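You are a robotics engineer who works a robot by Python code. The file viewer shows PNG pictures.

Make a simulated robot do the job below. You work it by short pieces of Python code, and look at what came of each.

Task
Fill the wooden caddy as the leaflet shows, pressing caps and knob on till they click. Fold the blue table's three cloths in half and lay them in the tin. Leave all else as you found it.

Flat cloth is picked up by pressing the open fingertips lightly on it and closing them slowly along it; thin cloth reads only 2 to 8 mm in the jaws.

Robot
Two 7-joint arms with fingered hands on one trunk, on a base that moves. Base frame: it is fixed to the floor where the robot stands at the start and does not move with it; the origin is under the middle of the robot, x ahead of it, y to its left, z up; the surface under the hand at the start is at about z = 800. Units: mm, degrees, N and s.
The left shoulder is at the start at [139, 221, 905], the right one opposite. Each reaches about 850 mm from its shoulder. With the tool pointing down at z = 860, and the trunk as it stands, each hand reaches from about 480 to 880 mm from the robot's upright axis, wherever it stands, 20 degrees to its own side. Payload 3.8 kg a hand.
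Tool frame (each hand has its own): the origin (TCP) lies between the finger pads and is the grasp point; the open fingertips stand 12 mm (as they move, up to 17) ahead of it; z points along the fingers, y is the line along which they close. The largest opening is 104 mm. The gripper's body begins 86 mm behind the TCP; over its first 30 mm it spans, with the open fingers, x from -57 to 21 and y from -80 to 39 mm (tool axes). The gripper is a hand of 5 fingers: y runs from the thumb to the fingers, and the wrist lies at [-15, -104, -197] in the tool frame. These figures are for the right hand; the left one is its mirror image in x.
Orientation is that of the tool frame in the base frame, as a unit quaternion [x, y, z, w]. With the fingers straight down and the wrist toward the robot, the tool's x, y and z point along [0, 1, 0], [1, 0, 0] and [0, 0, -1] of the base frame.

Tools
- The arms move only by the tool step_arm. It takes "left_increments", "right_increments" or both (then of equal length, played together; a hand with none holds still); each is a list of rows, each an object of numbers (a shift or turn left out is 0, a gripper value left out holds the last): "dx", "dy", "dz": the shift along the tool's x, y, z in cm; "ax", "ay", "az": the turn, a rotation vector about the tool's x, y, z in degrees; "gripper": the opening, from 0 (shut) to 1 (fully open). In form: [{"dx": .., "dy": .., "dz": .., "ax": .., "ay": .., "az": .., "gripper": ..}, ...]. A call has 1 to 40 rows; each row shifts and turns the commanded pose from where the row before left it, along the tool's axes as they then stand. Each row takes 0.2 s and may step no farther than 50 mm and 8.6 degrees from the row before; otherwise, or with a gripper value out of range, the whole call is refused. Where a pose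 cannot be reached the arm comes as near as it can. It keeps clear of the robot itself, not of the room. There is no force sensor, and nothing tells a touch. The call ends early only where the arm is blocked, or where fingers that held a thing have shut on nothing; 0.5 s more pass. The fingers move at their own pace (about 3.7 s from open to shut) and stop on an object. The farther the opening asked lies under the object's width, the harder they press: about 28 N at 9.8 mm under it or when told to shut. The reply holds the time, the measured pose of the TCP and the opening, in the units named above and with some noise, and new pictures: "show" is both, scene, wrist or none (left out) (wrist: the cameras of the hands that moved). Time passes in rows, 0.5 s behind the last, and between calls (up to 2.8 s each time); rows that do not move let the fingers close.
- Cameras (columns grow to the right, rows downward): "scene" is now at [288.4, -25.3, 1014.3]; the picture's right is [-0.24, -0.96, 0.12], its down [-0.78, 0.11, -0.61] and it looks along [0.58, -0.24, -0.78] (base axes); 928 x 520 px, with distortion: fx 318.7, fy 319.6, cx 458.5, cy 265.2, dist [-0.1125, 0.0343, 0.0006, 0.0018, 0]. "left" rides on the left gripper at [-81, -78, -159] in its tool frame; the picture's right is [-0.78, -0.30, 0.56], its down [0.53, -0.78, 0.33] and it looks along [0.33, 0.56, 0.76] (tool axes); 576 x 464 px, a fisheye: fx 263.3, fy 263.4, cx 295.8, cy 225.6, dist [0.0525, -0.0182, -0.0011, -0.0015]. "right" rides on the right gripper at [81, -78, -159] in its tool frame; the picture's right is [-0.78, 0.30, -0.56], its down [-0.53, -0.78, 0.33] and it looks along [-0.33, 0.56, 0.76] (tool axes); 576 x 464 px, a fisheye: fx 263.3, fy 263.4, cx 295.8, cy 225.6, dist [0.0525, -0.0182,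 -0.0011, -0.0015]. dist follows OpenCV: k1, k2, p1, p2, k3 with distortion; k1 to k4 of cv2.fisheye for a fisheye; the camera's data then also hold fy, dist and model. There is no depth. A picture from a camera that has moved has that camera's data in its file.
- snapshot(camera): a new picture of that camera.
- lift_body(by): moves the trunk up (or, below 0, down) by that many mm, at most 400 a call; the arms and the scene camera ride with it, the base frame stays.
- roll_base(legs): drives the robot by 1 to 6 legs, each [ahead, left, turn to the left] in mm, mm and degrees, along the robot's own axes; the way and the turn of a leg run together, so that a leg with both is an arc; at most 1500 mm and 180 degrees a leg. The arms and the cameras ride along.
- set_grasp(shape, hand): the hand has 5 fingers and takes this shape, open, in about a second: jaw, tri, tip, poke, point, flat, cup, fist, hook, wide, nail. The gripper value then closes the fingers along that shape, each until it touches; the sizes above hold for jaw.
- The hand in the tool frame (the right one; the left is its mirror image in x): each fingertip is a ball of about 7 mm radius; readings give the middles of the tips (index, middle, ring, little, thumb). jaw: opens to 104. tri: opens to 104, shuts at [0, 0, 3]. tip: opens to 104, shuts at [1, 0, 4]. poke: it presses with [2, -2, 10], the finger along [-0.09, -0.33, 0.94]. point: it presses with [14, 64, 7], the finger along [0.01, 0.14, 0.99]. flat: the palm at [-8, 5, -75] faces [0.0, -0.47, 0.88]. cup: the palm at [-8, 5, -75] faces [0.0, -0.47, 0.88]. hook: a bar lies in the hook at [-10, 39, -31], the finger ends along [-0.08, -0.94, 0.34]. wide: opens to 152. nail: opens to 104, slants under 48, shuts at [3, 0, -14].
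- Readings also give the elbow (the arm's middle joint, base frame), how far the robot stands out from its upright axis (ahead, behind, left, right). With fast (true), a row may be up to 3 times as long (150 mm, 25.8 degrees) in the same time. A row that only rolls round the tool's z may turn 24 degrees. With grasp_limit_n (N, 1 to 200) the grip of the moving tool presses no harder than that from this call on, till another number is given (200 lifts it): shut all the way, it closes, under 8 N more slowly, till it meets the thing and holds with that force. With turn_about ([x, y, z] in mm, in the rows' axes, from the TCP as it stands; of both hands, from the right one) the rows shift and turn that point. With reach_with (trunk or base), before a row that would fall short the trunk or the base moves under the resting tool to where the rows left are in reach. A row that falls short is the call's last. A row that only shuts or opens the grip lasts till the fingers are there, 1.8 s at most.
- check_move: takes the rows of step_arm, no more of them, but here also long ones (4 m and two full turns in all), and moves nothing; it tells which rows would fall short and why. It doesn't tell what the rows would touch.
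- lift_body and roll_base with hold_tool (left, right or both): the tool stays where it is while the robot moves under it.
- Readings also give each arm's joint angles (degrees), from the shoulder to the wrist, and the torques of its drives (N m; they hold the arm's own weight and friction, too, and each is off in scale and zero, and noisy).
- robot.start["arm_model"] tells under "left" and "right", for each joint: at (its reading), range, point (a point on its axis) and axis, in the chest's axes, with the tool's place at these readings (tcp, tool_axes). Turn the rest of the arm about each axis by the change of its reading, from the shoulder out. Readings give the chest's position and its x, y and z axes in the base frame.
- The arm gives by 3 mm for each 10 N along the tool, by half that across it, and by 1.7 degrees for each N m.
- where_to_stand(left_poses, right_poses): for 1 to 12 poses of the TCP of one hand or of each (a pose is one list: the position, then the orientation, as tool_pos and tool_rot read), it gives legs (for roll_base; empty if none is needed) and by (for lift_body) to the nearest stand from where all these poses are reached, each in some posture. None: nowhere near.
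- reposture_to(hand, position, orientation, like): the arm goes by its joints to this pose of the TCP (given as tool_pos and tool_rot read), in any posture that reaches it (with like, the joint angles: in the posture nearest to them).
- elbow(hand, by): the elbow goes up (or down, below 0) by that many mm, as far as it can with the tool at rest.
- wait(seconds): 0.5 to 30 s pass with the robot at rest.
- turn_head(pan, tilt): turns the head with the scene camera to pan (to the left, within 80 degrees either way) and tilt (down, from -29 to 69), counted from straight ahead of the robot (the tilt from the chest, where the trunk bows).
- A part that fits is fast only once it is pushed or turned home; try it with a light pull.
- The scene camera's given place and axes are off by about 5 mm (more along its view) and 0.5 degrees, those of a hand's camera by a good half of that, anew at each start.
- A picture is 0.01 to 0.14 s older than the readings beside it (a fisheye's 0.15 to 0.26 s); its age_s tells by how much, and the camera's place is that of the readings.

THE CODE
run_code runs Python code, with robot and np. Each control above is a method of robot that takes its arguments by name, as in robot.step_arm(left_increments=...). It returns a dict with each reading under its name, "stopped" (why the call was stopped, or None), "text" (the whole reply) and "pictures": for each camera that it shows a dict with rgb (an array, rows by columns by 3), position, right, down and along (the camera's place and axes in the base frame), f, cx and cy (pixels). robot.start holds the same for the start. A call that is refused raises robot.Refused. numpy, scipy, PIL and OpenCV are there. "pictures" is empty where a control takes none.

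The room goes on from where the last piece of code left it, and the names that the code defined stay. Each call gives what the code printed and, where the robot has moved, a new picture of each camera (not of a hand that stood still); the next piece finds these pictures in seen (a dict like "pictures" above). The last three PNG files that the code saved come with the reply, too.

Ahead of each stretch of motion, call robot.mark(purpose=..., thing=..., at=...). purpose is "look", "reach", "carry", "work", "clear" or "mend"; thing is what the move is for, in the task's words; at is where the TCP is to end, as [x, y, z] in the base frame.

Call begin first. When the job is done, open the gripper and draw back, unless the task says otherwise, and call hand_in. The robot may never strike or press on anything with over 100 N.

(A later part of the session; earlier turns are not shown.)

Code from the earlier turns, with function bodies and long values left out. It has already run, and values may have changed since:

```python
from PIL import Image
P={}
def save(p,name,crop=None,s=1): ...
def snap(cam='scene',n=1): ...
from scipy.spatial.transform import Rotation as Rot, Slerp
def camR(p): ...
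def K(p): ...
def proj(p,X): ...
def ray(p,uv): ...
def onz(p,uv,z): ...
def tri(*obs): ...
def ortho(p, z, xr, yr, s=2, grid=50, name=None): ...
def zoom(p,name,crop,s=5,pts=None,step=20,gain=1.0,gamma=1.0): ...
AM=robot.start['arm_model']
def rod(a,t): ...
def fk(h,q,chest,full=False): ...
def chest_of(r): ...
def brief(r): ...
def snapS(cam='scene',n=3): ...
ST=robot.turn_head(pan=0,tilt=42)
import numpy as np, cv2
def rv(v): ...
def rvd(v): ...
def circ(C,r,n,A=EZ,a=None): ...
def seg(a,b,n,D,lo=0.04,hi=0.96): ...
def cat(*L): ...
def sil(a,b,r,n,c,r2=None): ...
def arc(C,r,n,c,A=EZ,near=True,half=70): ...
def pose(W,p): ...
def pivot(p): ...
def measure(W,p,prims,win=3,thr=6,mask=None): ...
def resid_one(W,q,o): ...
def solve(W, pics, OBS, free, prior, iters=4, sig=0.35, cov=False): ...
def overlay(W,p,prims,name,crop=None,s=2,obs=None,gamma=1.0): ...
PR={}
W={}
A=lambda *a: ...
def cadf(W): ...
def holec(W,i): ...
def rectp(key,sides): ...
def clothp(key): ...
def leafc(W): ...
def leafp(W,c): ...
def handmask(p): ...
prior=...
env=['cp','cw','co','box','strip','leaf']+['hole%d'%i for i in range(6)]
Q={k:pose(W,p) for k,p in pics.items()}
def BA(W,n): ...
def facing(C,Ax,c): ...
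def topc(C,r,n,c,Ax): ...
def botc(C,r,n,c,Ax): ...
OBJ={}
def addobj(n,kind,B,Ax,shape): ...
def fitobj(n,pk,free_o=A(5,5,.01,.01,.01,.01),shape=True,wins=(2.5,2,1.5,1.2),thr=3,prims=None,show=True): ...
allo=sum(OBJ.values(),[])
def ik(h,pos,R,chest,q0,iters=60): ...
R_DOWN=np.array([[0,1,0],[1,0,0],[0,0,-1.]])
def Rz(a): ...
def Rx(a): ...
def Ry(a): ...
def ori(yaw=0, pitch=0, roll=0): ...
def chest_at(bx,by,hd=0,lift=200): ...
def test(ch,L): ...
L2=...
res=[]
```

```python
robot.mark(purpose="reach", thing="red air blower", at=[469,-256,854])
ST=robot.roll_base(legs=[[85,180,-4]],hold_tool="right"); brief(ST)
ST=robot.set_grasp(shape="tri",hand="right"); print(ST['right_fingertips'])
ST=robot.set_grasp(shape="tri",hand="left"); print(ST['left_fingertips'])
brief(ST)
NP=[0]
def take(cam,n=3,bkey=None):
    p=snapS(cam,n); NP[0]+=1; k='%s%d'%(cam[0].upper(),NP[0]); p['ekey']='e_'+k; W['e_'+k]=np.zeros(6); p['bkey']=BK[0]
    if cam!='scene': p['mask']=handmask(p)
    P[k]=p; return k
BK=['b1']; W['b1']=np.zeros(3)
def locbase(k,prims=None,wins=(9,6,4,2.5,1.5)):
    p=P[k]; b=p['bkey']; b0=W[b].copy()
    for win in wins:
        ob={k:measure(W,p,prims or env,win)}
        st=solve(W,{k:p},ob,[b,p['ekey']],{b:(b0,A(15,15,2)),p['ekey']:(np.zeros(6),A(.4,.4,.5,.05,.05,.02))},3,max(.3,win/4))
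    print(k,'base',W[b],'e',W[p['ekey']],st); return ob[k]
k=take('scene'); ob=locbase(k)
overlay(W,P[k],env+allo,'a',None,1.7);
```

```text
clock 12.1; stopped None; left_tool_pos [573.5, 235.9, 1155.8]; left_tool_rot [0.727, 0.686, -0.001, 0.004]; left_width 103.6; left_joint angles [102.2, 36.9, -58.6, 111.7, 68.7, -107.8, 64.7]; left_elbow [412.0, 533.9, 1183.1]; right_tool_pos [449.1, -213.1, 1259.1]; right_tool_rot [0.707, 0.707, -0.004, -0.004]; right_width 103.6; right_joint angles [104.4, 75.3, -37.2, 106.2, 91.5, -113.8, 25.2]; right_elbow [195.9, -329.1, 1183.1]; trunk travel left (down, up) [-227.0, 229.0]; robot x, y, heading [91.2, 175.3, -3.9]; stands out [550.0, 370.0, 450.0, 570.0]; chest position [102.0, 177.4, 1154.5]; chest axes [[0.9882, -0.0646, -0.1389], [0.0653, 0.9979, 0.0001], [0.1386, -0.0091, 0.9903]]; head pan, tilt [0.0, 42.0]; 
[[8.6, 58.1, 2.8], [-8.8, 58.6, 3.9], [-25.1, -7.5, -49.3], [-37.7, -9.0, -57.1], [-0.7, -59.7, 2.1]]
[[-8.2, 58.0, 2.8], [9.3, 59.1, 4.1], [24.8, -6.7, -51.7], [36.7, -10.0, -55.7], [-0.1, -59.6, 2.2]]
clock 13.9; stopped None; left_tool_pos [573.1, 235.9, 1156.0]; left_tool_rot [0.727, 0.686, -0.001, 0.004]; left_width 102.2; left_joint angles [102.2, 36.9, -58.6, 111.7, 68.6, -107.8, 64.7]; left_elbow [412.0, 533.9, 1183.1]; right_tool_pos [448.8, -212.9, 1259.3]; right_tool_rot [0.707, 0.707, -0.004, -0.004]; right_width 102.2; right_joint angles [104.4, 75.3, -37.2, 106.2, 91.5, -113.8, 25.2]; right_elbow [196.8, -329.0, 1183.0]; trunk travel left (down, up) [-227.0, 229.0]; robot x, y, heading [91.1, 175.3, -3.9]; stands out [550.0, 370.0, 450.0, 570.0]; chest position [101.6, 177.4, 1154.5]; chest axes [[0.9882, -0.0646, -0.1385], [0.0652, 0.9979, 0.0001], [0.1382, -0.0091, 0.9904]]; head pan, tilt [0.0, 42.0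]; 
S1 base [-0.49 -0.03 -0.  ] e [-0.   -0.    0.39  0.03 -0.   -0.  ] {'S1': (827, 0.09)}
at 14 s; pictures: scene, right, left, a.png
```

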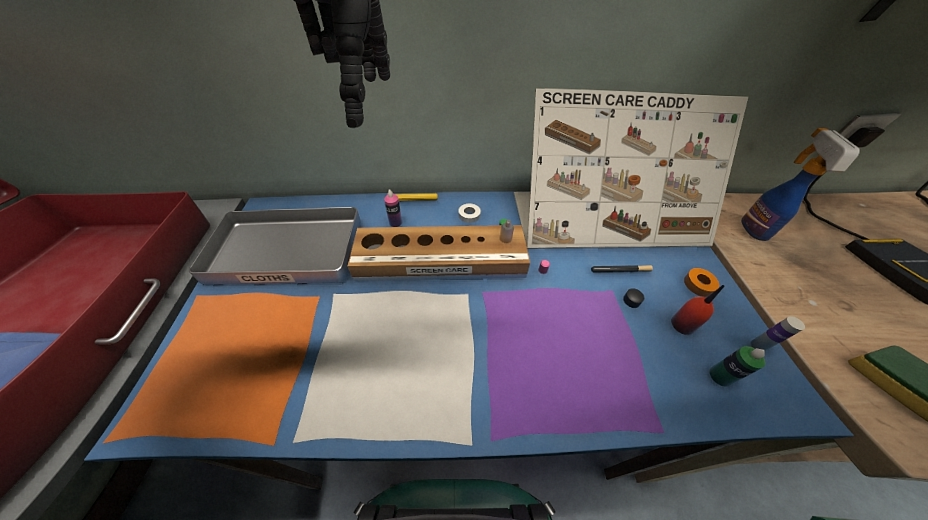

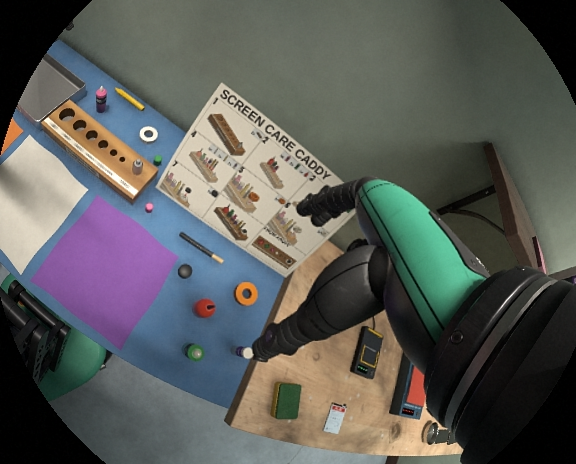

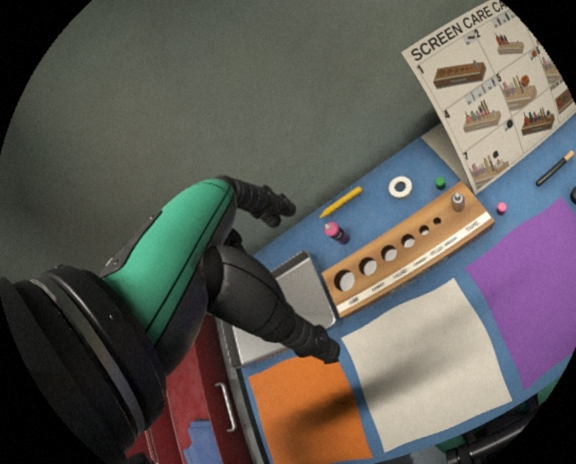

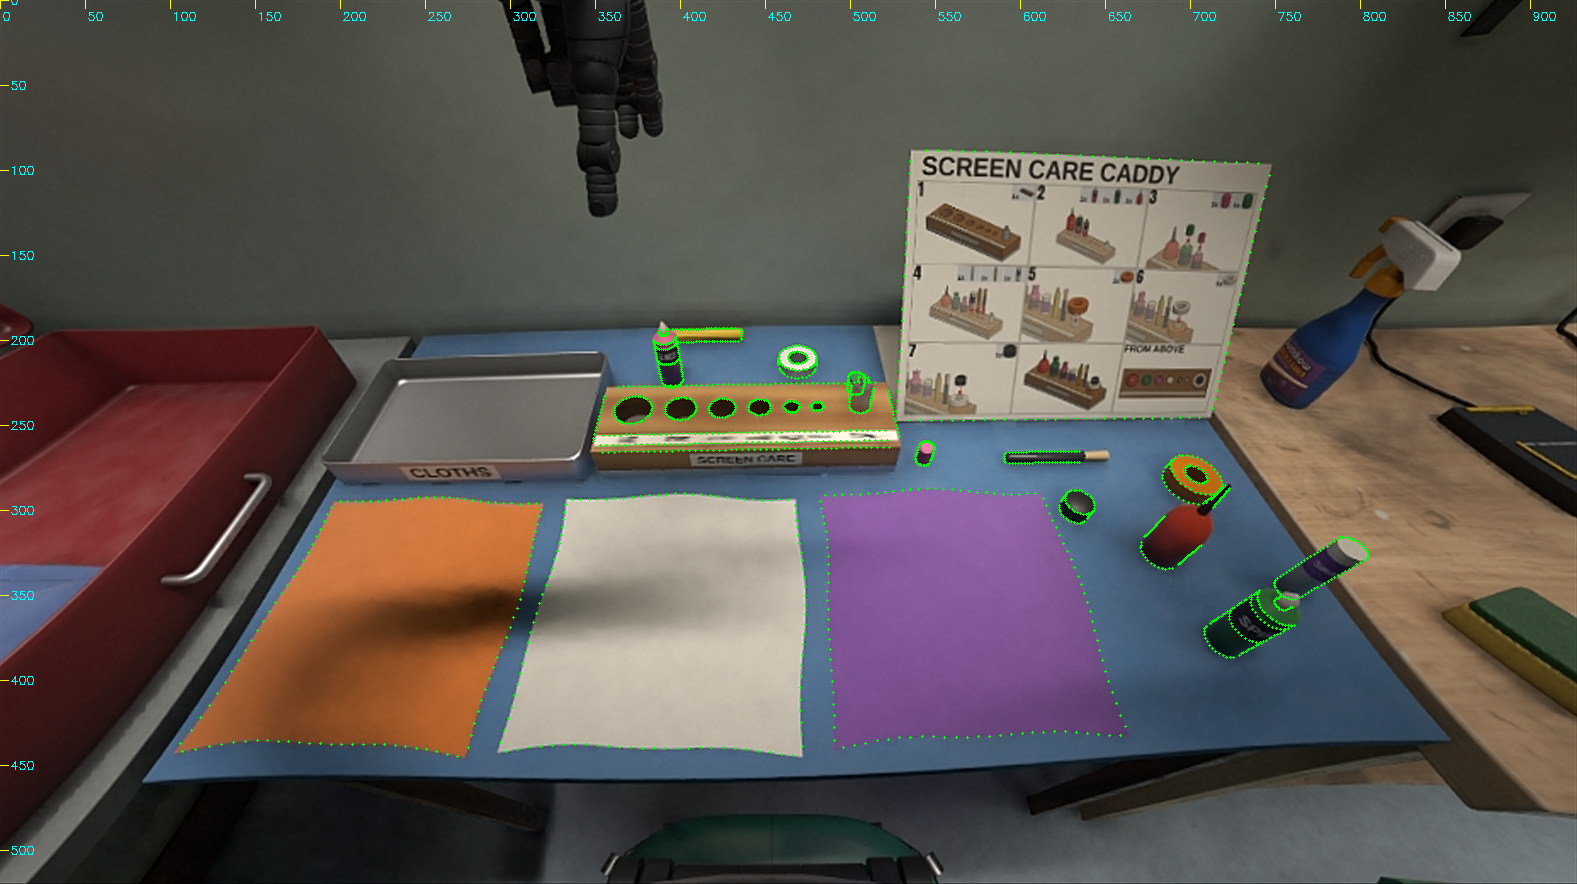

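```python
def profile(n,k,h=(-5,125),w=28,s=6,B=None,Ax=None,gamma=0.7):
    q=pose(W,P[k])
    if B is None: B,Ax=BA(W,n)
    v=q['position']-B; sd=np.cross(Ax,v); sd/=np.linalg.norm(sd)
    hs=np.arange(h[1],h[0],-1/s); ws=np.arange(-w,w,1/s); WW,HH=np.meshgrid(ws,hs)
    uv=proj(q,B+WW.ravel()[:,None]*sd+HH.ravel()[:,None]*Ax).astype(np.float32)
    im=cv2.remap(q['rgb'],uv[:,0].reshape(WW.shape),uv[:,1].reshape(WW.shape),cv2.INTER_CUBIC)
    im=(255*(im/255.)**gamma).astype(np.uint8)
    for z in range(int(np.ceil(h[0]/10))*10,h[1],10):
        r=int((h[1]-z)*s); cv2.line(im,(0,r),(10,r),(255,255,0),1); cv2.putText(im,str(z),(12,r+4),0,0.4,(0,255,255),1)
        for x in range(-(w//5)*5,w,5): cv2.circle(im,(int((x+w)*s),r),1,(255,255,0) if x else (255,0,0),-1)
    return im
def hsave(name,L):
    H=max(i.shape[0] for i in L); Image.fromarray(np.hstack([np.pad(i,((0,H-i.shape[0]),(0,4),(0,0))) for i in L])).save(name+'.png')
hsave('a',[profile('blower','h1'),profile('green','s_scene'),profile('pink','s_scene'),profile('swabs','s_scene',w=20)])
hsave('b',[profile('post','s_scene',(-10,55),20,9),profile('post','h2',(-10,55),20,9),profile('knob','h1',(-20,45),20,9),profile('pcap','h2',(-10,55),20,9)])
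def tool(h,st=None):
    st=st or ST; return A(*st[h+'_tool_pos']),Rot.from_quat(st[h+'_tool_rot']).as_matrix()
def dense(p0,R0,g0,wps,blend=30,v=170,w=32,ng=400):
    # wps: (pos,R,grip or None). returns samples evenly spaced in cost (s)
    Ps=[p0]+[A(*x[0]) for x in wps]; Rs=[R0]; Gs=[g0]
    for x in wps:
        Rs.append(Rs[-1] if x[1] is None else x[1]); Gs.append(Gs[-1] if len(x)<3 or x[2] is None else x[2])
    n=len(Ps); sl=Slerp(np.arange(n),Rot.from_matrix(np.array(Rs)))
    Ps=np.array(Ps); L=np.linalg.norm(np.diff(Ps,axis=0),axis=1)+1e-9
    u=np.linspace(0,n-1,ng*(n-1)+1); pos=np.stack([np.interp(u,np.arange(n),Ps[:,i]) for i in range(3)],1)
    bl=np.broadcast_to(blend,(max(n-2,1),))
    for i in range(1,n-1):
        fa=min(0.5,bl[i-1]/L[i-1]); fb=min(0.5,bl[i-1]/L[i])
        if fa<=0: continue
        a=Ps[i]+(Ps[i-1]-Ps[i])*fa; b=Ps[i]+(Ps[i+1]-Ps[i])*fb
        m=(u>=i-fa)&(u<=i+fb); t=np.where(u[m]<i,0.5*(u[m]-(i-fa))/fa,0.5+0.5*(u[m]-i)/fb)[:,None]
        pos[m]=(1-t)**2*a+2*t*(1-t)*Ps[i]+t*t*b
    R=sl(u); G=np.interp(u,np.arange(n),Gs)
    vv=np.broadcast_to(v,(n-1,))[np.minimum(u[:-1].astype(int),n-2)]
    c=np.maximum.reduce([np.linalg.norm(np.diff(pos,axis=0),axis=1)/vv,np.degrees((R[:-1].inv()*R[1:]).magnitude())/w,np.abs(np.diff(G))/0.3])+1e-9
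    return u,pos,sl,G,np.r_[0,np.cumsum(c)]
def ease(T,N=None,ta=0.5):
    ta=min(ta,T); Tt=T+ta
    if N is None: N=max(2,int(np.ceil(Tt/0.2)))
    t=np.arange(1,N+1)/N*Tt
    s=np.where(t<ta,t*t/(2*ta),np.where(t>Tt-ta,T-(Tt-t)**2/(2*ta),t-ta/2))
    return np.clip(s,0,T)
GR={'left':1.0,'right':1.0}
def torows(p0,R0,poses,g0):
    rows=[]; p,R=p0,R0; gl=g0
    for pos,Rn,g in poses:
        d=R.T@(pos-p)/10; a=np.degrees(Rot.from_matrix(R.T@Rn).as_rotvec())
        row=dict(dx=d[0],dy=d[1],dz=d[2],ax=a[0],ay=a[1],az=a[2]); row={k:round(float(v),4) for k,v in row.items()}
        if g is not None and abs(g-gl)>1e-4: row['gripper']=round(float(g),4); gl=g
        rows.append(row); p,R=pos,Rn
    return rows
def plan(N=None,**hands):
    D={}
    for h,a in hands.items():
        a=dict(a) if isinstance(a,dict) else dict(wps=a)
        p0,R0=a.pop('start',None) or tool(h); D[h]=(p0,R0,dense(p0,R0,GR[h],**a))
    N=N or max(len(ease(d[2][4][-1])) for d in D.values()); out={}
    for h,(p0,R0,(u,pos,sl,G,c)) in D.items():
        s=ease(c[-1],N); us=np.interp(s,c,u); us[-1]=u[-1]
        ps=[(np.array([np.interp(x,u,pos[:,i]) for i in range(3)]),sl(x).as_matrix(),float(np.interp(x,u,G))) for x in us]
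        out[h]=(torows(p0,R0,ps,GR[h]),ps)
    return out
def chk(pl):
    r=robot.check_move(**{h+'_increments':v[0][:40] for h,v in pl.items()}); return r['text']
def status(*hs):
    for h in hs or('left','right'):
        p,R=tool(h); print(' ',h,p,'w',ST[h+'_width'],'q',ST[h+'_joint angles'],'elb',ST[h+'_elbow'])
    print('  t',ST['clock'],'stopped',ST['stopped'],'chest',ST['chest position'])
def run(pl,quiet=False,**kw):
    global ST
    N=len(next(iter(pl.values()))[0]); nch=int(np.ceil(N/40)); ed=np.linspace(0,N,nch+1).round().astype(int)
    for a,b in zip(ed[:-1],ed[1:]):
        ST=robot.step_arm(**{h+'_increments':v[0][a:b] for h,v in pl.items()},**kw)
        for h,v in pl.items(): GR[h]=v[1][b-1][2]
        if ST['stopped']: print('STOPPED',ST['text'][:600]); break
    for h,v in pl.items():
        p,R=tool(h); tp,tR,_=v[1][-1]
        if not quiet: print(' ',h,'miss',p-tp,np.degrees(Rot.from_matrix(R@tR.T).as_rotvec()))
    if not quiet: status(*pl.keys())
    return not ST['stopped']
def grip(h,g,lim=None,extra=0):
    global ST
    kw={} if lim is None else dict(grasp_limit_n=lim)
    ST=robot.step_arm(**{h+'_increments':[{'gripper':g}]+[{'dz':0}]*extra},**kw); GR[h]=g
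    print(' ',h,'width',ST[h+'_width'],ST[h+'_fingertips'],ST['stopped'])
pl=plan(right=[((469,-256,1000),ori(5),0.66),((469,-256,930),None,0.66)])
print(len(pl['right'][0])); print(chk(pl))
```

```text
13
every row is in reach
right fingertips at the last pose, as now bent (base frame): [[526.0, -243.0, 927.0], [528.0, -260.0, 926.0], [464.0, -282.0, 985.0], [464.0, -294.0, 992.0], [409.0, -262.0, 928.0]]
at 14 s; pictures: scene, a.png, b.png
```

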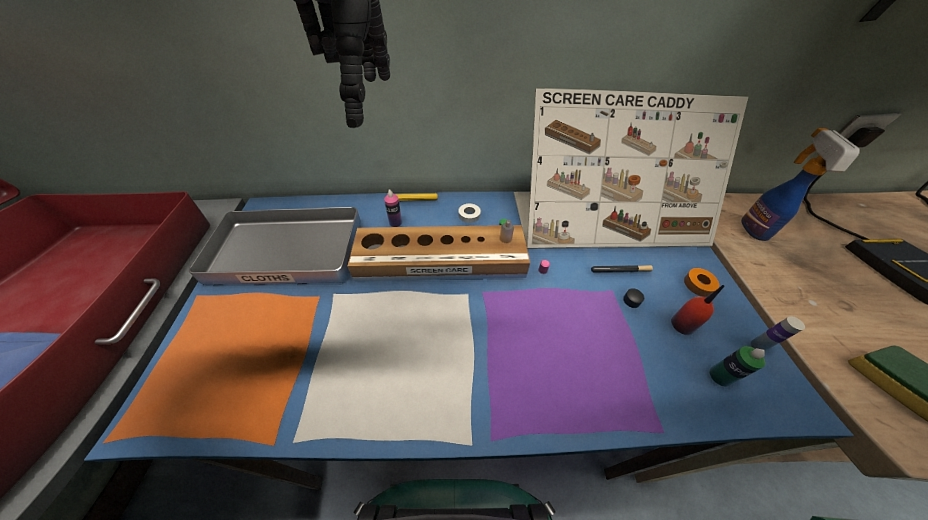

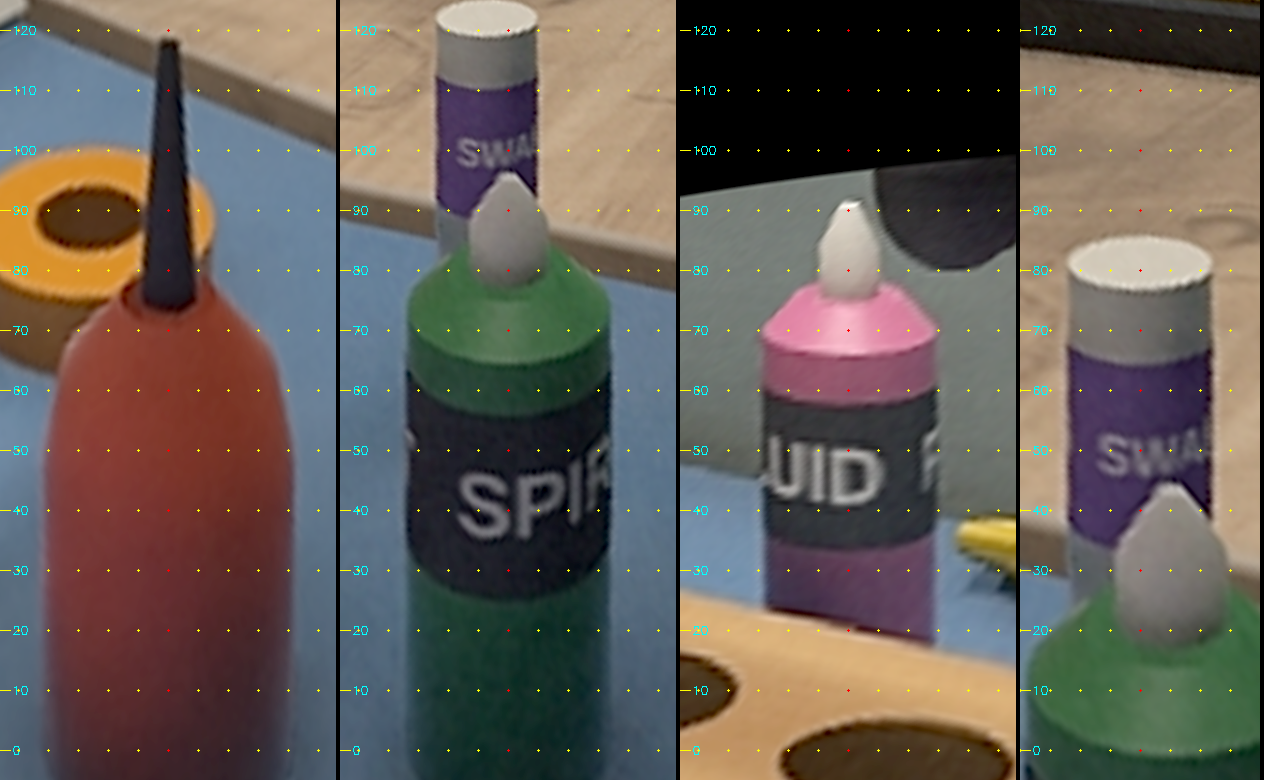

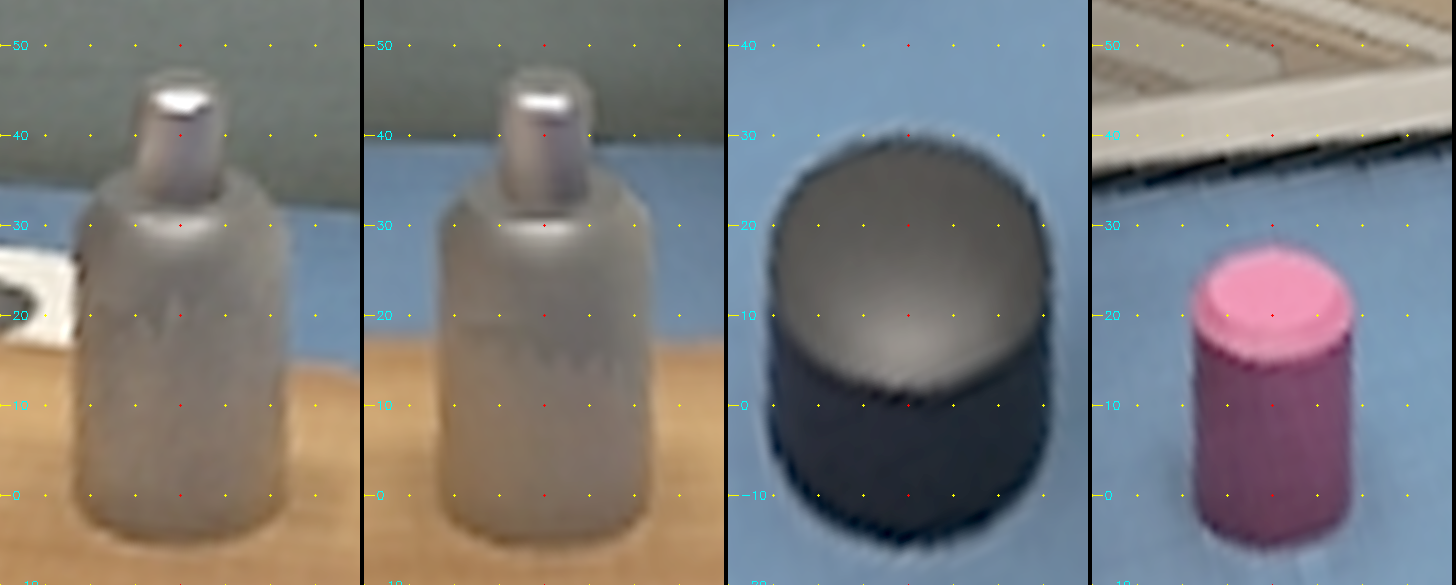

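```python
robot.mark(purpose="reach", thing="red air blower", at=[469,-256,854])
run(plan(right=[((469,-256,1000),ori(5),0.62),((469,-256,925),None,0.62)]))
print(ST['right_fingertips'])
def lochand(k,prims,wins=(7,5,3,2,1.5),show=True,sg=A(3,3,3,.4,.4,.4)):
    p=P[k]; e=p['ekey']
    for win in wins:
        ob={k:measure(W,p,prims,win)}
        st,cv=solve(W,{k:p},ob,[e],{e:(np.zeros(6),sg)},3,max(.3,win/4),True)
    if show: print(k,'e',W[e],st,'sd',cv[e])
    return ob[k]
def tipsworld(h,k):
    p=P[k]; tp,tR=tool(h,p['st']); e=W[p['ekey']]; R=rvd(e[3:])@tR
    return tp+e[:3]+np.array(p['st'][h+'_fingertips'])@R.T
def drawtips(im,q,T,crop,s):
    for t in T:
        X=circ(t,7,24,q['position']-t)[0]
        for u,v in proj(q,X): cv2.circle(im,(int(round((u-crop[0])*s)),int(round((v-crop[1])*s))),1,(255,0,255),-1)
    return im
kr=take('right'); ks=take('scene')
loose=lambda *n: sum([OBJ[x] for x in n],[])
prs=env+loose('knob','pcap','green','post','orange')
P[kr]['mask']=cv2.dilate(P[kr]['mask'].astype(np.uint8),np.ones((25,25)))>0
lochand(kr,prs); lochand(ks,env,sg=A(.5,.5,.5,.05,.05,.05))
T=tipsworld('right',kr)
im=overlay(W,P[kr],env+allo,None,(120,120,440,420),4,gamma=0.7); hsave('a',[drawtips(im,pose(W,P[kr]),T,(120,120),4)])
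im=overlay(W,P[ks],[],None,(640,150,860,370),5,gamma=0.6); hsave('b',[drawtips(im,pose(W,P[ks]),T,(640,150),5)])
```

```text
right miss [-0.3  0.   0.2] [-0.08 -0.08 -0.22]
  right [ 468.7 -256.   925.2] w 64.4 q [76.2, 109.6, -77.1, 126.1, 83.6, -43.1, 12.5] elb [45.2, -326.1, 1181.0]
  t 16.9 stopped None chest [101.7, 177.4, 1154.1]
[[8.4, 39.2, 4.0], [-9.0, 39.1, 4.1], [-24.4, -6.8, -55.4], [-35.4, -8.1, -61.5], [1.1, -41.2, 3.1]]
R2 e [ 3.18 -2.05 -0.17 -0.38 -0.08  0.25] {'R2': (548, 0.09)} sd [0.1  0.11 0.26 0.04 0.05 0.02]
S3 e [-0.07 -0.04  0.45  0.03  0.   -0.  ] {'S3': (825, 0.09)} sd [0.23 0.22 0.21 0.02 0.03 0.01]
at 17 s; pictures: scene, right, a.png, b.png
```

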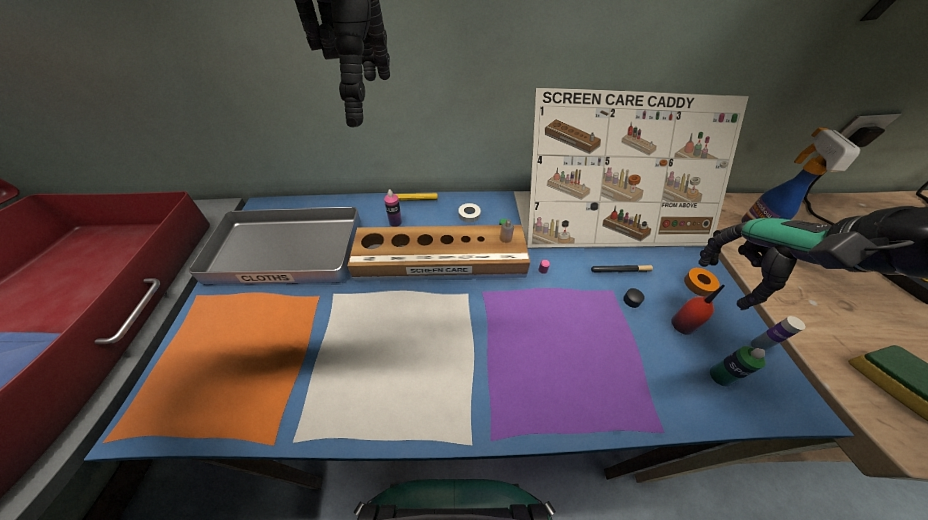

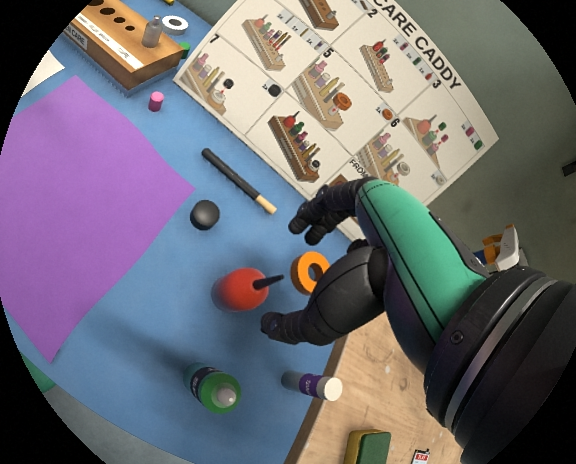

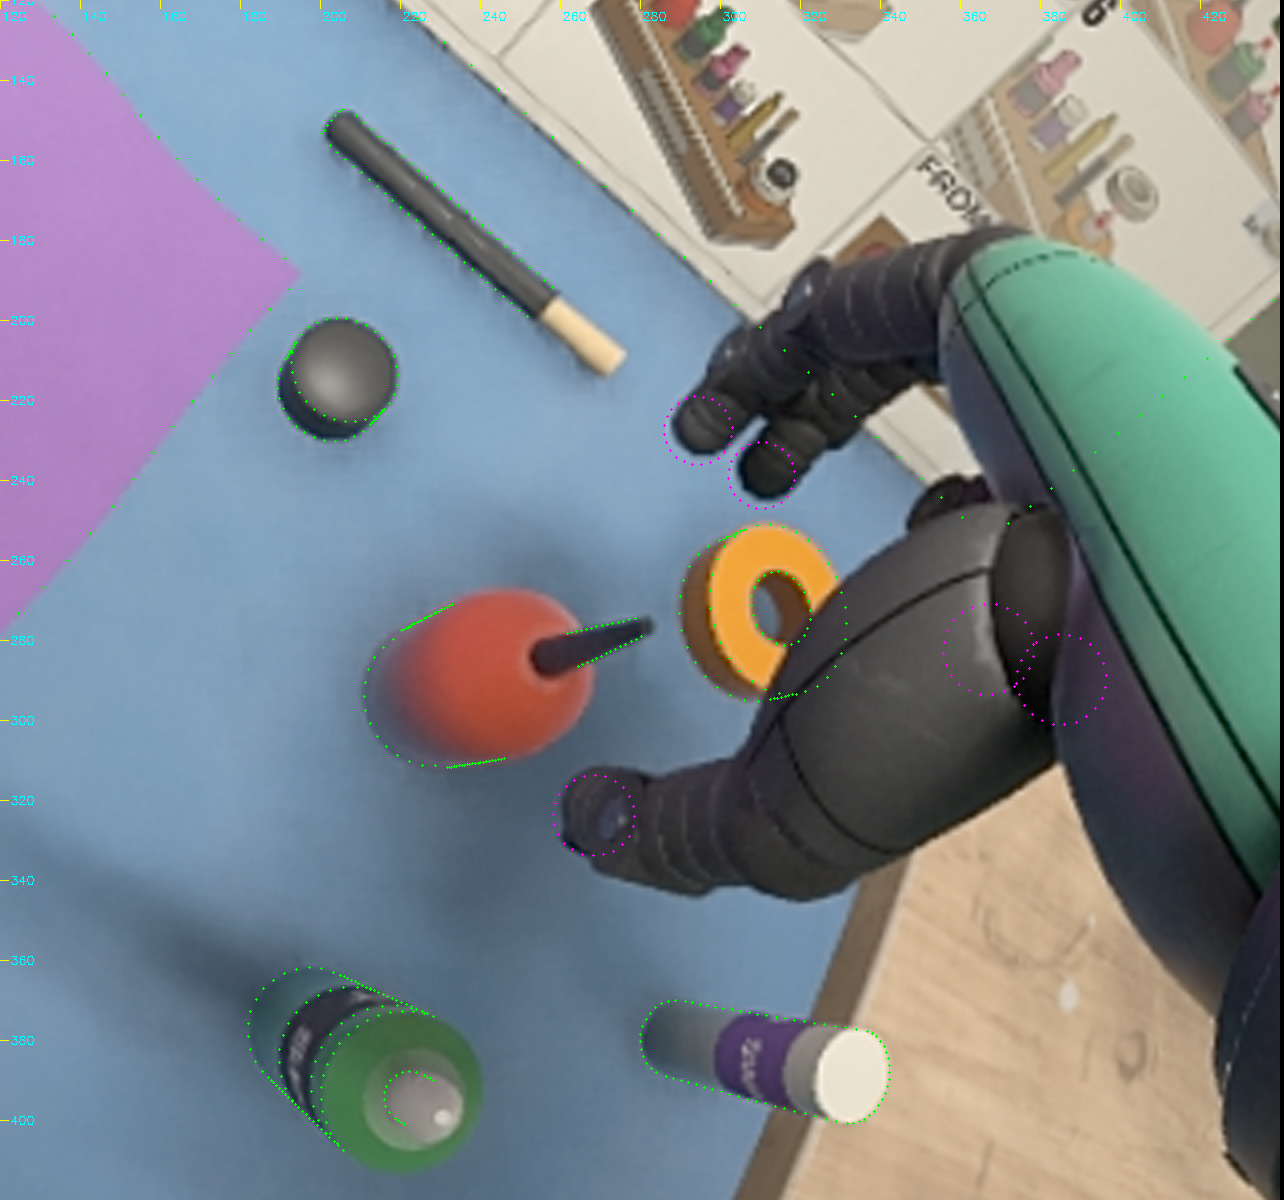

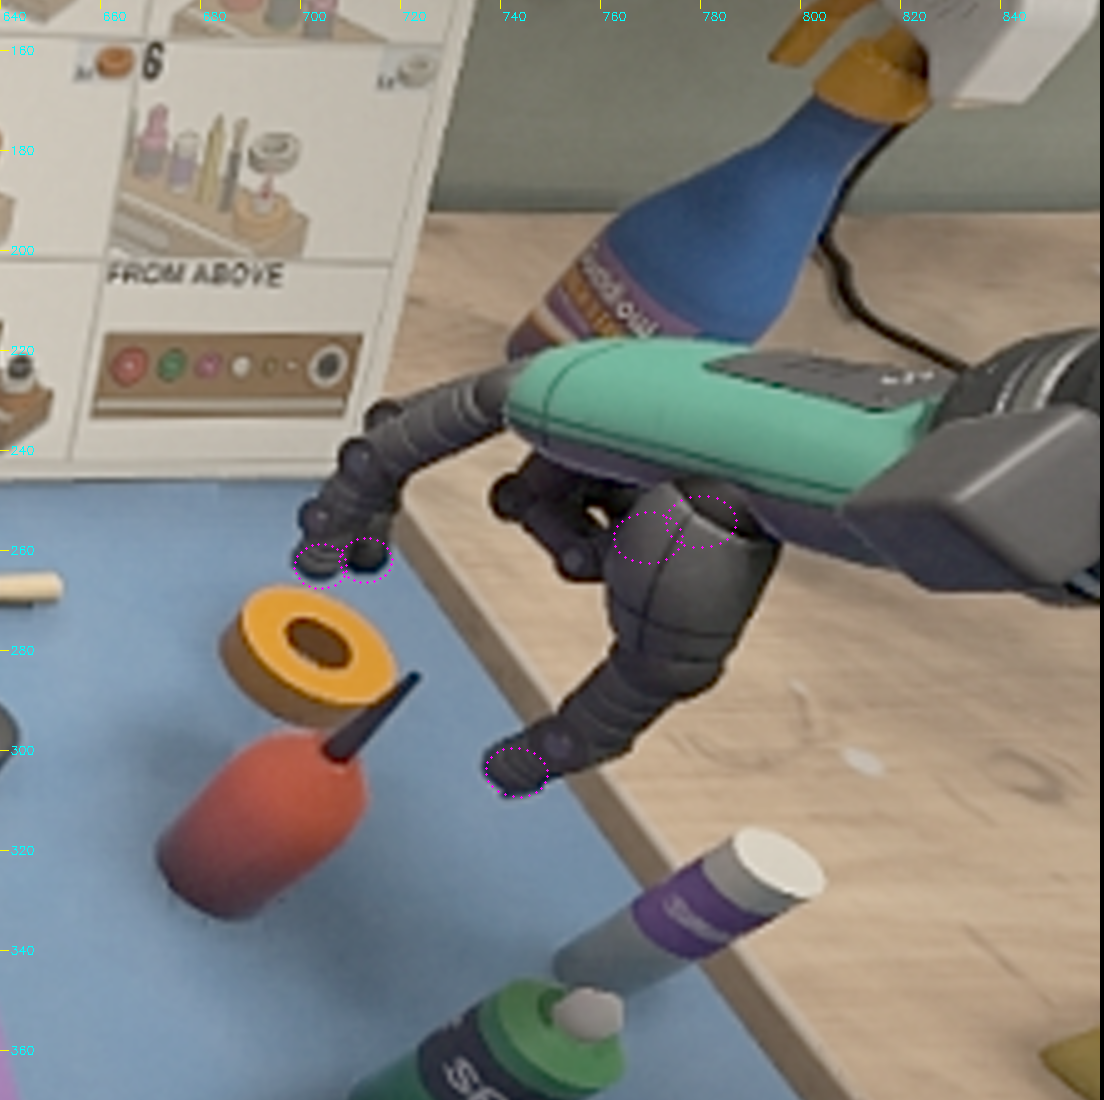

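```python
qr,qs=pose(W,P[kr]),pose(W,P[ks]); tp,tR=tool('right')
for i,(a,b) in enumerate([((295.7,226.2),(703.6,262.4)),((311.7,237.2),(713.3,260.5)),((269,322.3),(742.6,304))]):
    X,er=tri((qr,a),(qs,b)); j=[0,1,4][i]; print(X-T[j],er)
def totool(h,k,X):
    tp,tR=tool(h,P[k]['st']); e=W[P[k]['ekey']]; return (X-tp-e[:3])@(rvd(e[3:])@tR)
for nm,a,b in [('DIP disc',(301.5,209.5),(703,253.5)),('PIP disc',(320.5,194),(711,242)),('thumb IP disc',(273,324.5),(751.5,299))]:
    X,er=tri((qr,a),(qs,b)); print(nm,totool('right',kr,X),er)
```

```text
[ 1.94 -0.52 -0.15] [[-0.1, 0.1], [-0.0, -0.1]]
[0.96 0.29 2.1 ] [[0.2, -0.3], [0.0, 0.2]]
[ 1.2  -0.25 -0.59] [[-0.0, 0.2], [-0.1, -0.1]]
DIP disc [ 14.66  47.08 -10.92] [[0.2, -0.2], [-0.0, 0.2]]
PIP disc [ 15.88  48.43 -35.62] [[0.1, -0.1], [-0.0, 0.1]]
thumb IP disc [  8.43 -45.41 -18.42] [[0.0, -0.2], [0.1, 0.1]]
at 17 s; pictures: none, as the robot has not moved
```

```python
HE={'right':A(-0.2,1.2,0),'left':A(0,0,0)}
def truetool(h,k):
    tp,tR=tool(h,P[k]['st']); e=W[P[k]['ekey']]; R=rvd(e[3:])@tR
    return tp+e[:3]+R@HE[h],R
def told(h,k,X,R):
    # told pose that puts the true tool at X,R, by the error seen in picture k
    e=W[P[k]['ekey']]; return A(*X)-e[:3]-R@HE[h],rvd(-e[3:])@R
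B,_=BA(W,'blower'); p,R=told('right',kr,B+A(0,0,50),ori(5)); print(p)
run(plan(right=dict(wps=[(p+A(0,0,40),R),(p,R)],v=110)))
grip('right',0.0,15,2)
kr=take('right'); ks=take('scene')
```

```text
[ 464.53 -253.65  850.17]
  right miss [-0.53 -0.35 -0.47] [ 0.02 -0.14  0.03]
  right [ 464.  -254.   849.7] w 64.4 q [69.9, 106.2, -85.1, 123.8, 72.0, -31.3, 18.9] elb [62.1, -331.0, 1176.1]
  t 18.5 stopped None chest [101.8, 177.4, 1154.1]
  right width 33.6 [[8.2, 22.6, 3.8], [-8.4, 22.7, 4.3], [-23.2, -7.0, -62.8], [-35.3, -7.7, -67.6], [0.3, -27.0, 2.8]] None
at 21 s; pictures: scene, right
```

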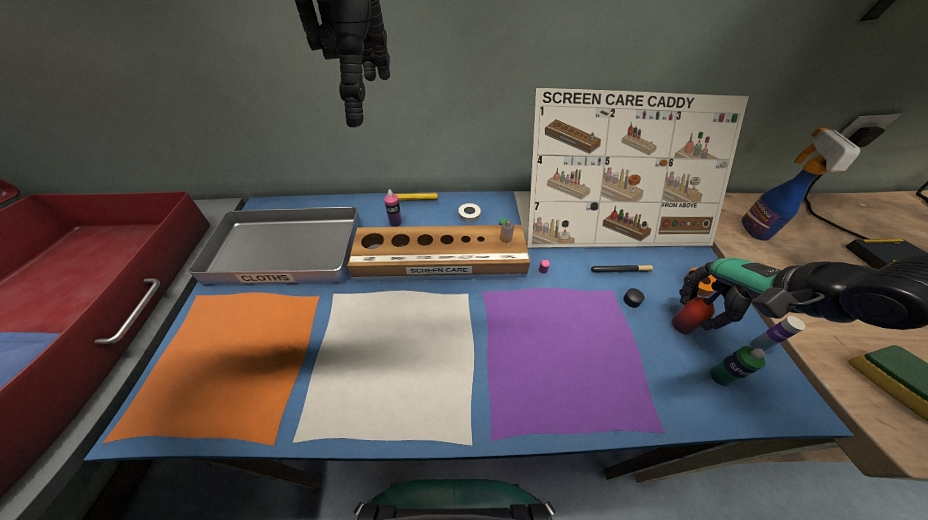

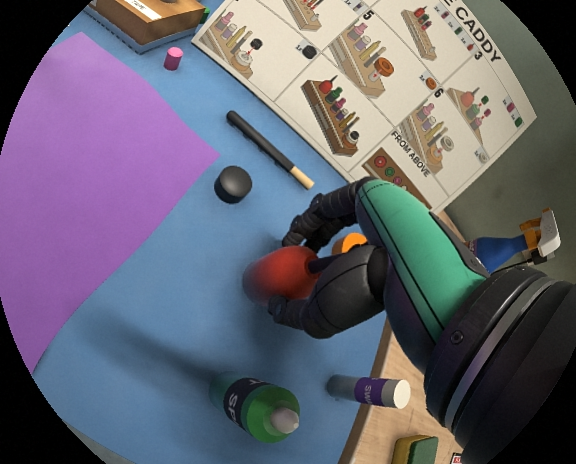

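```python
robot.mark(purpose="carry", thing="red air blower", at=[667,298,858])
H0=holec(W,0); print([holec(W,i) for i in range(6)])
p0,R0=tool('right')
pl=plan(right=dict(wps=[(p0+A(0,0,90),None),((630,230,950),ori(25)),(H0+A(-3,0,90),None),(H0+A(-3,0,62),None)],blend=[50,60,15],v=[120,220,120,70]),
        left=dict(wps=[((640,500,1080),ori(-10),0.8),((690,520,985),ori(-15),0.5)],blend=80))
# the left hand goes first
n=len(pl['right'][0]); pl2=plan(N=n-8,left=dict(wps=[((640,500,1080),ori(-10),0.8),((690,520,985),ori(-15),0.5)],blend=80))
def pad(v,n,front=0):
    rows,ps=v; k=n-len(rows)-front
    return [{'dz':0}]*front+rows+[{'dz':0}]*k, [ps[0]]*front+ps+[ps[-1]]*k
pl['left']=pad(pl2['left'],n); print(n); t=chk(pl); print(t)
if 'every row is in reach' in t: run(pl)
kr=take('right'); ks=take('scene'); kl=take('left')
```

```text
[array([667.38, 297.64, 845.9 ]), array([665.14, 243.41, 845.9 ]), array([663.21, 196.39, 845.9 ]), array([661.48, 154.34, 845.9 ]), array([660.  , 118.37, 845.9 ]), array([658.8 ,  89.31, 845.9 ])]
23
every row is in reach
left fingertips at the last pose, as now bent (base frame): [[744.0, 497.0, 983.0], [749.0, 514.0, 982.0], [689.0, 546.0, 1041.0], [690.0, 557.0, 1047.0], [632.0, 536.0, 984.0]]
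right fingertips at the last pose, as now bent (base frame): [[681.0, 315.0, 904.0], [688.0, 300.0, 904.0], [667.0, 274.0, 971.0], [672.0, 263.0, 976.0], [639.0, 287.0, 905.0]]
  right miss [-0.38  0.76  0.4 ] [ 0.25 -0.03 -0.09]
  left miss [0.  0.2 0.3] [-0.14  0.18  0.21]
  right [664.  298.4 908.3] w 32.9 q [84.8, 2.2, -80.7, 73.0, 49.7, -66.6, 44.9] elb [412.9, -46.0, 1088.2]
  left [690.  520.2 985.3] w 51.1 q [80.5, 72.8, -63.8, 93.3, 80.3, -63.2, 8.7] elb [283.1, 658.9, 1129.1]
  t 25.9 stopped None chest [101.6, 177.8, 1155.5]
at 26 s; pictures: scene, right, left
```

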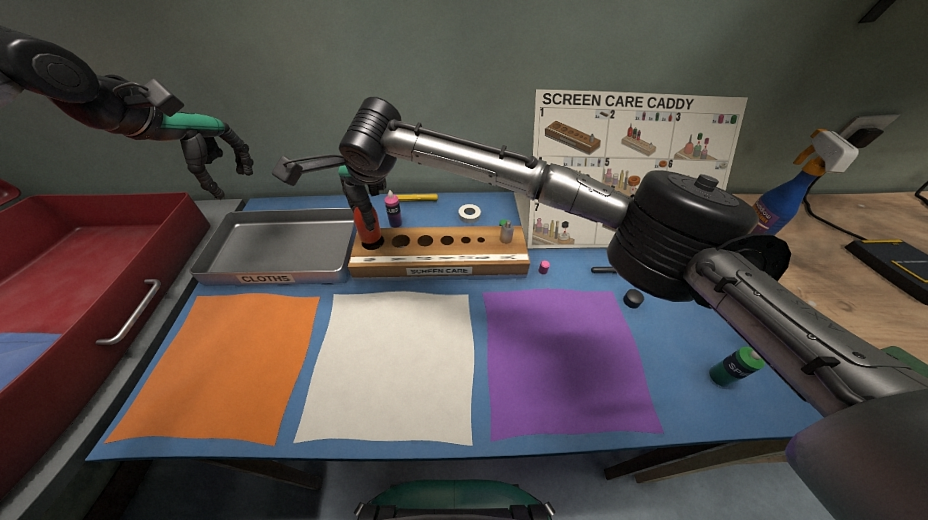

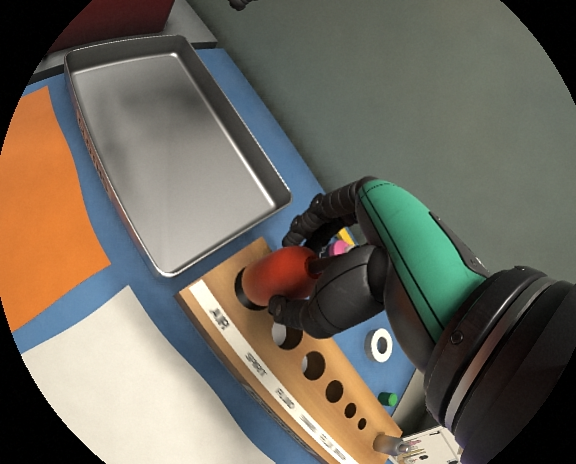

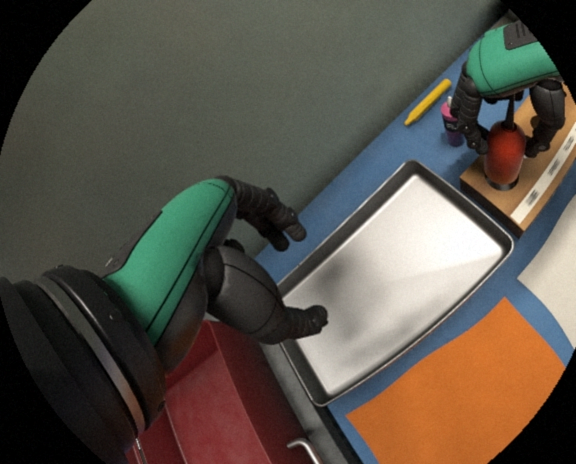

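```python
W['b1'][:]=0; BK[0]=None
for k in P:
    if P[k].get('bkey'): P[k]['bkey']=None
def handmask(p):
    m=np.zeros(p['rgb'].shape[:2],np.uint8)
    poly=np.array([(345,188),(375,172),(420,190),(490,260),(576,262),(576,464),(450,464),(418,390),(412,335),(385,315),(330,338),(305,330),(305,295),(325,265),(350,245),(362,235)])
    if p['cam']=='left': poly=np.c_[591.6-poly[:,0],poly[:,1]].astype(int)
    cv2.fillPoly(m,[poly.astype(np.int32)],1); return cv2.dilate(m,np.ones((5,5)))>0
for k in(kr,kl): P[k]['mask']=handmask(P[k])
SS=A(.6,.6,.8,.06,.06,.05)
lochand(kr,env+loose('white','gcap','post')); lochand(kl,env+loose('flux')); lochand(ks,env,sg=SS)
def held(n,h,k,off,ax=(0,0,-1)):
    p,R=truetool(h,k); W['o_'+n][:3]=p+R@A(*off); W['o_'+n][3:]=100*R@A(*ax)
held('blower','right',kr,(0,-2.5,50)); print(W['o_blower'])
PR['blower_bot']=((lambda W,c:(lambda B,X:botc(B+2*X,W['s_blower'][0],14,c,X))(*BA(W,'blower'))),['o_blower','s_blower'],None)
ob=fitobj('blower',[kr,kl,ks],A(3,3,2,4,4,.01),False,wins=(4,3,2,1.5,1.2))
def views(name,ks_,prims,C,half=45,px=520,obs=None,gamma=0.75):
    L=[]
    for k in ks_:
        q=pose(W,P[k]); uv=proj(q,C)[0]; d=np.linalg.norm(C-q['position']); hw=max(12,int(half/d*q['f']*1.15))
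        crop=(int(uv[0])-hw,int(uv[1])-hw,int(uv[0])+hw,int(uv[1])+hw)
        L.append(overlay(W,P[k],prims,None,crop,px/(2*hw),obs[k] if obs else None,gamma))
    hsave(name,L)
views('a',[kr,kl,ks],OBJ['blower']+['hole0','hole1','box'],H0+A(0,0,45),70,520)
print(W['o_blower'][:3]-H0, truetool('right',kr)[0])
```

```text
R6 e [ 2.99  0.86  0.79 -0.11 -0.26  0.11] {'R6': (561, 0.18)} sd [0.13 0.13 0.23 0.07 0.08 0.02]
L8 e [ 2.68 -2.88  2.71 -0.46 -0.11 -0.2 ] {'L8': (258, 0.21)} sd [0.38 0.42 0.4  0.12 0.11 0.04]
S7 e [-0.44 -0.04  0.46  0.04  0.   -0.  ] {'S7': (779, 0.09)} sd [0.27 0.25 0.24 0.02 0.03 0.02]
[666.14 298.66 859.08  -0.5   -0.26 100.  ]
blower [667.75 298.06 859.71  -1.87   1.57 100.  ] [20.4   3.78  1.86 19.38] {'R6': (47, 0.55), 'L8': (83, 0.17), 'S7': (66, 0.25)} [0.12 0.12 0.31 0.19 0.28 0.01]
[ 0.38  0.42 13.81] [668.16 299.59 909.09]
at 26 s; pictures: a.png
```

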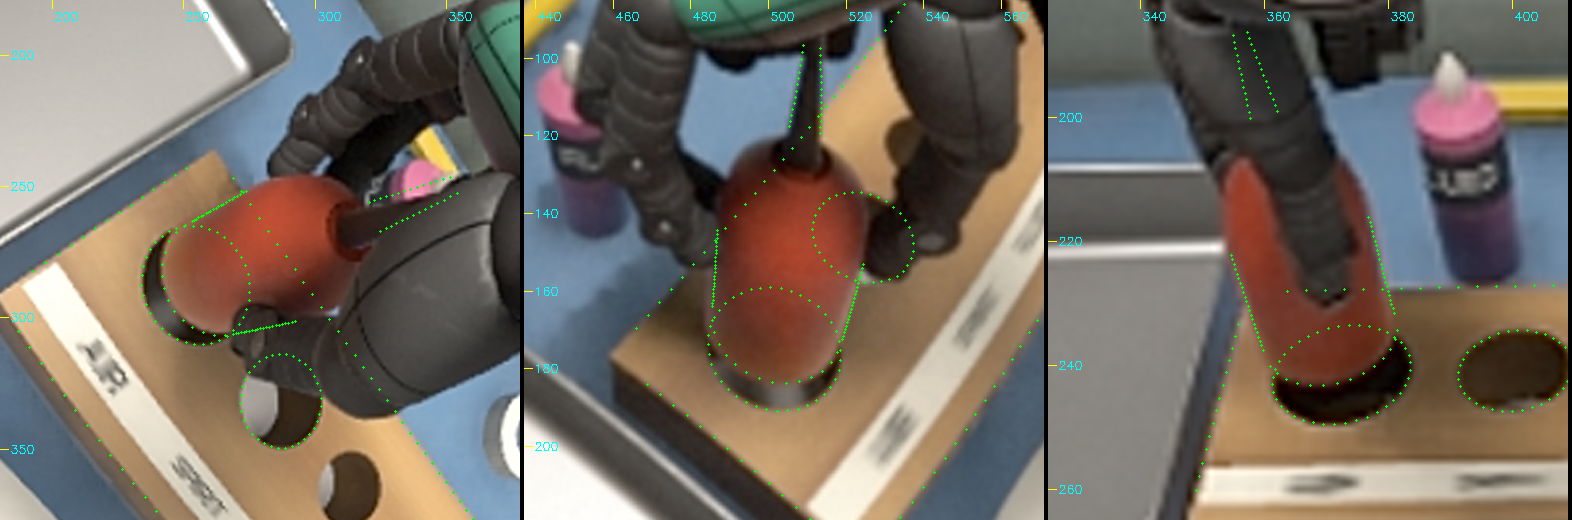

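```python
status()
ALL=['s_scene','h1','h2','h3','h4','r0','l0','r1','l1','S1','R2','S3',kr,ks,kl]
PRS={k:env for k in ALL}
def bundle(keys,wins=(2,1.5)):
    pp={k:P[k] for k in keys}; pr=dict(prior)
    for k,p in pp.items(): pr[p['ekey']]=(np.zeros(6),A(.5,.5,.5,.05,.05,.05) if p['cam']=='scene' else A(2.5,2.5,2.5,.3,.3,.3))
    fr=['m_scene','m_left','m_right','cad','hs','hr','box','strip','tz','cp','cw','co','leaf']+[p['ekey'] for p in pp.values()]
    for win in wins:
        ob={k:measure(W,p,PRS.get(k,env),win) for k,p in pp.items()}
        st=solve(W,pp,ob,fr,pr,3,.3)
    print(st)
    for k in fr:
        if k not in('cp','cw','co'): print(k,W[k])
import copy; W0=copy.deepcopy(W)
bundle(ALL)
H0=holec(W,0)
ob=fitobj('blower',[kr,kl,ks],A(3,3,2,4,4,.01),False,wins=(3,2,1.5,1.2))
print(W['o_blower'][:3]-H0, truetool('right',kr)[0])
views('a',[kr,kl],OBJ['blower']+['hole0'],H0+A(0,0,50),55,780,ob)
```

```text
left [690.  520.2 985.3] w 51.1 q [80.5, 72.8, -63.8, 93.3, 80.3, -63.2, 8.7] elb [283.1, 658.9, 1129.1]
  right [664.  298.4 908.3] w 32.9 q [84.8, 2.2, -80.7, 73.0, 49.7, -66.6, 44.9] elb [412.9, -46.0, 1088.2]
  t 25.9 stopped None chest [101.6, 177.8, 1155.5]
{'s_scene': (506, 0.1), 'h1': (493, 0.11), 'h2': (644, 0.09), 'h3': (677, 0.08), 'h4': (828, 0.08), 'r0': (484, 0.07), 'l0': (390, 0.13), 'r1': (657, 0.08), 'l1': (704, 0.14), 'S1': (827, 0.08), 'R2': (259, 0.05), 'S3': (825, 0.08), 'R6': (377, 0.11), 'S7': (779, 0.08), 'L8': (206, 0.12)}
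m_scene [ 3.53  4.1  -6.58  0.29  0.54 -0.08]
m_left [1.33 2.04 0.72 0.19 0.29 0.05]
m_right [ 0.86  0.39 -0.27  0.25  0.24 -0.2 ]
cad [658.35  89.17  -2.35 845.15]
hs [208.29 154.16 107.11  65.09  29.1 ]
hr [21.59 17.62 15.15 12.63  9.06  7.  ]
box [-85.15 245.35 -62.28  38.15]
strip [-84.54 248.59 -53.05 -38.41]
tz [799.26]
leaf [668.02 -10.87 804.64  -2.36  29.98 420.37 300.33]
e_s_scene [ 0.07  0.3   0.04  0.   -0.02  0.  ]
e_h1 [ 0.34  0.28 -0.09  0.02  0.    0.  ]
e_h2 [ 0.3   0.2  -0.25 -0.04 -0.01 -0.  ]
e_h3 [ 0.14 -0.09 -0.15 -0.02 -0.02 -0.  ]
e_h4 [-0.11 -0.33  0.03  0.   -0.01 -0.  ]
e_r0 [-0.25  0.43 -0.11  0.08 -0.1   0.03]
e_l0 [-1.07  1.37 -2.66  0.18  0.1  -0.01]
e_r1 [-2.61 -0.2   0.63  0.2  -0.08  0.01]
e_l1 [-3.67  0.57 -1.13 -0.03 -0.07 -0.18]
e_S1 [-0.1  -0.02  0.17  0.01  0.01 -0.  ]
e_R2 [ 1.25 -1.65 -0.02 -0.27  0.    0.17]
e_S3 [-0.18 -0.06  0.23  0.01  0.01 -0.  ]
e_R6 [ 1.34  0.86  0.22 -0.11 -0.17  0.03]
e_S7 [-0.19 -0.05  0.12  0.02 -0.01 -0.  ]
e_L8 [ 1.42 -2.13  1.2  -0.38 -0.07 -0.11]
blower [667.23 297.7  858.99  -2.04   2.24 100.  ] [20.4   3.78  1.86 19.38] {'R6': (46, 0.52), 'L8': (84, 0.17), 'S7': (66, 0.25)} [0.12 0.12 0.31 0.19 0.26 0.01]
[ 0.35  0.42 13.84] [666.51 299.58 908.52]
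at 26 s; pictures: a.png
```

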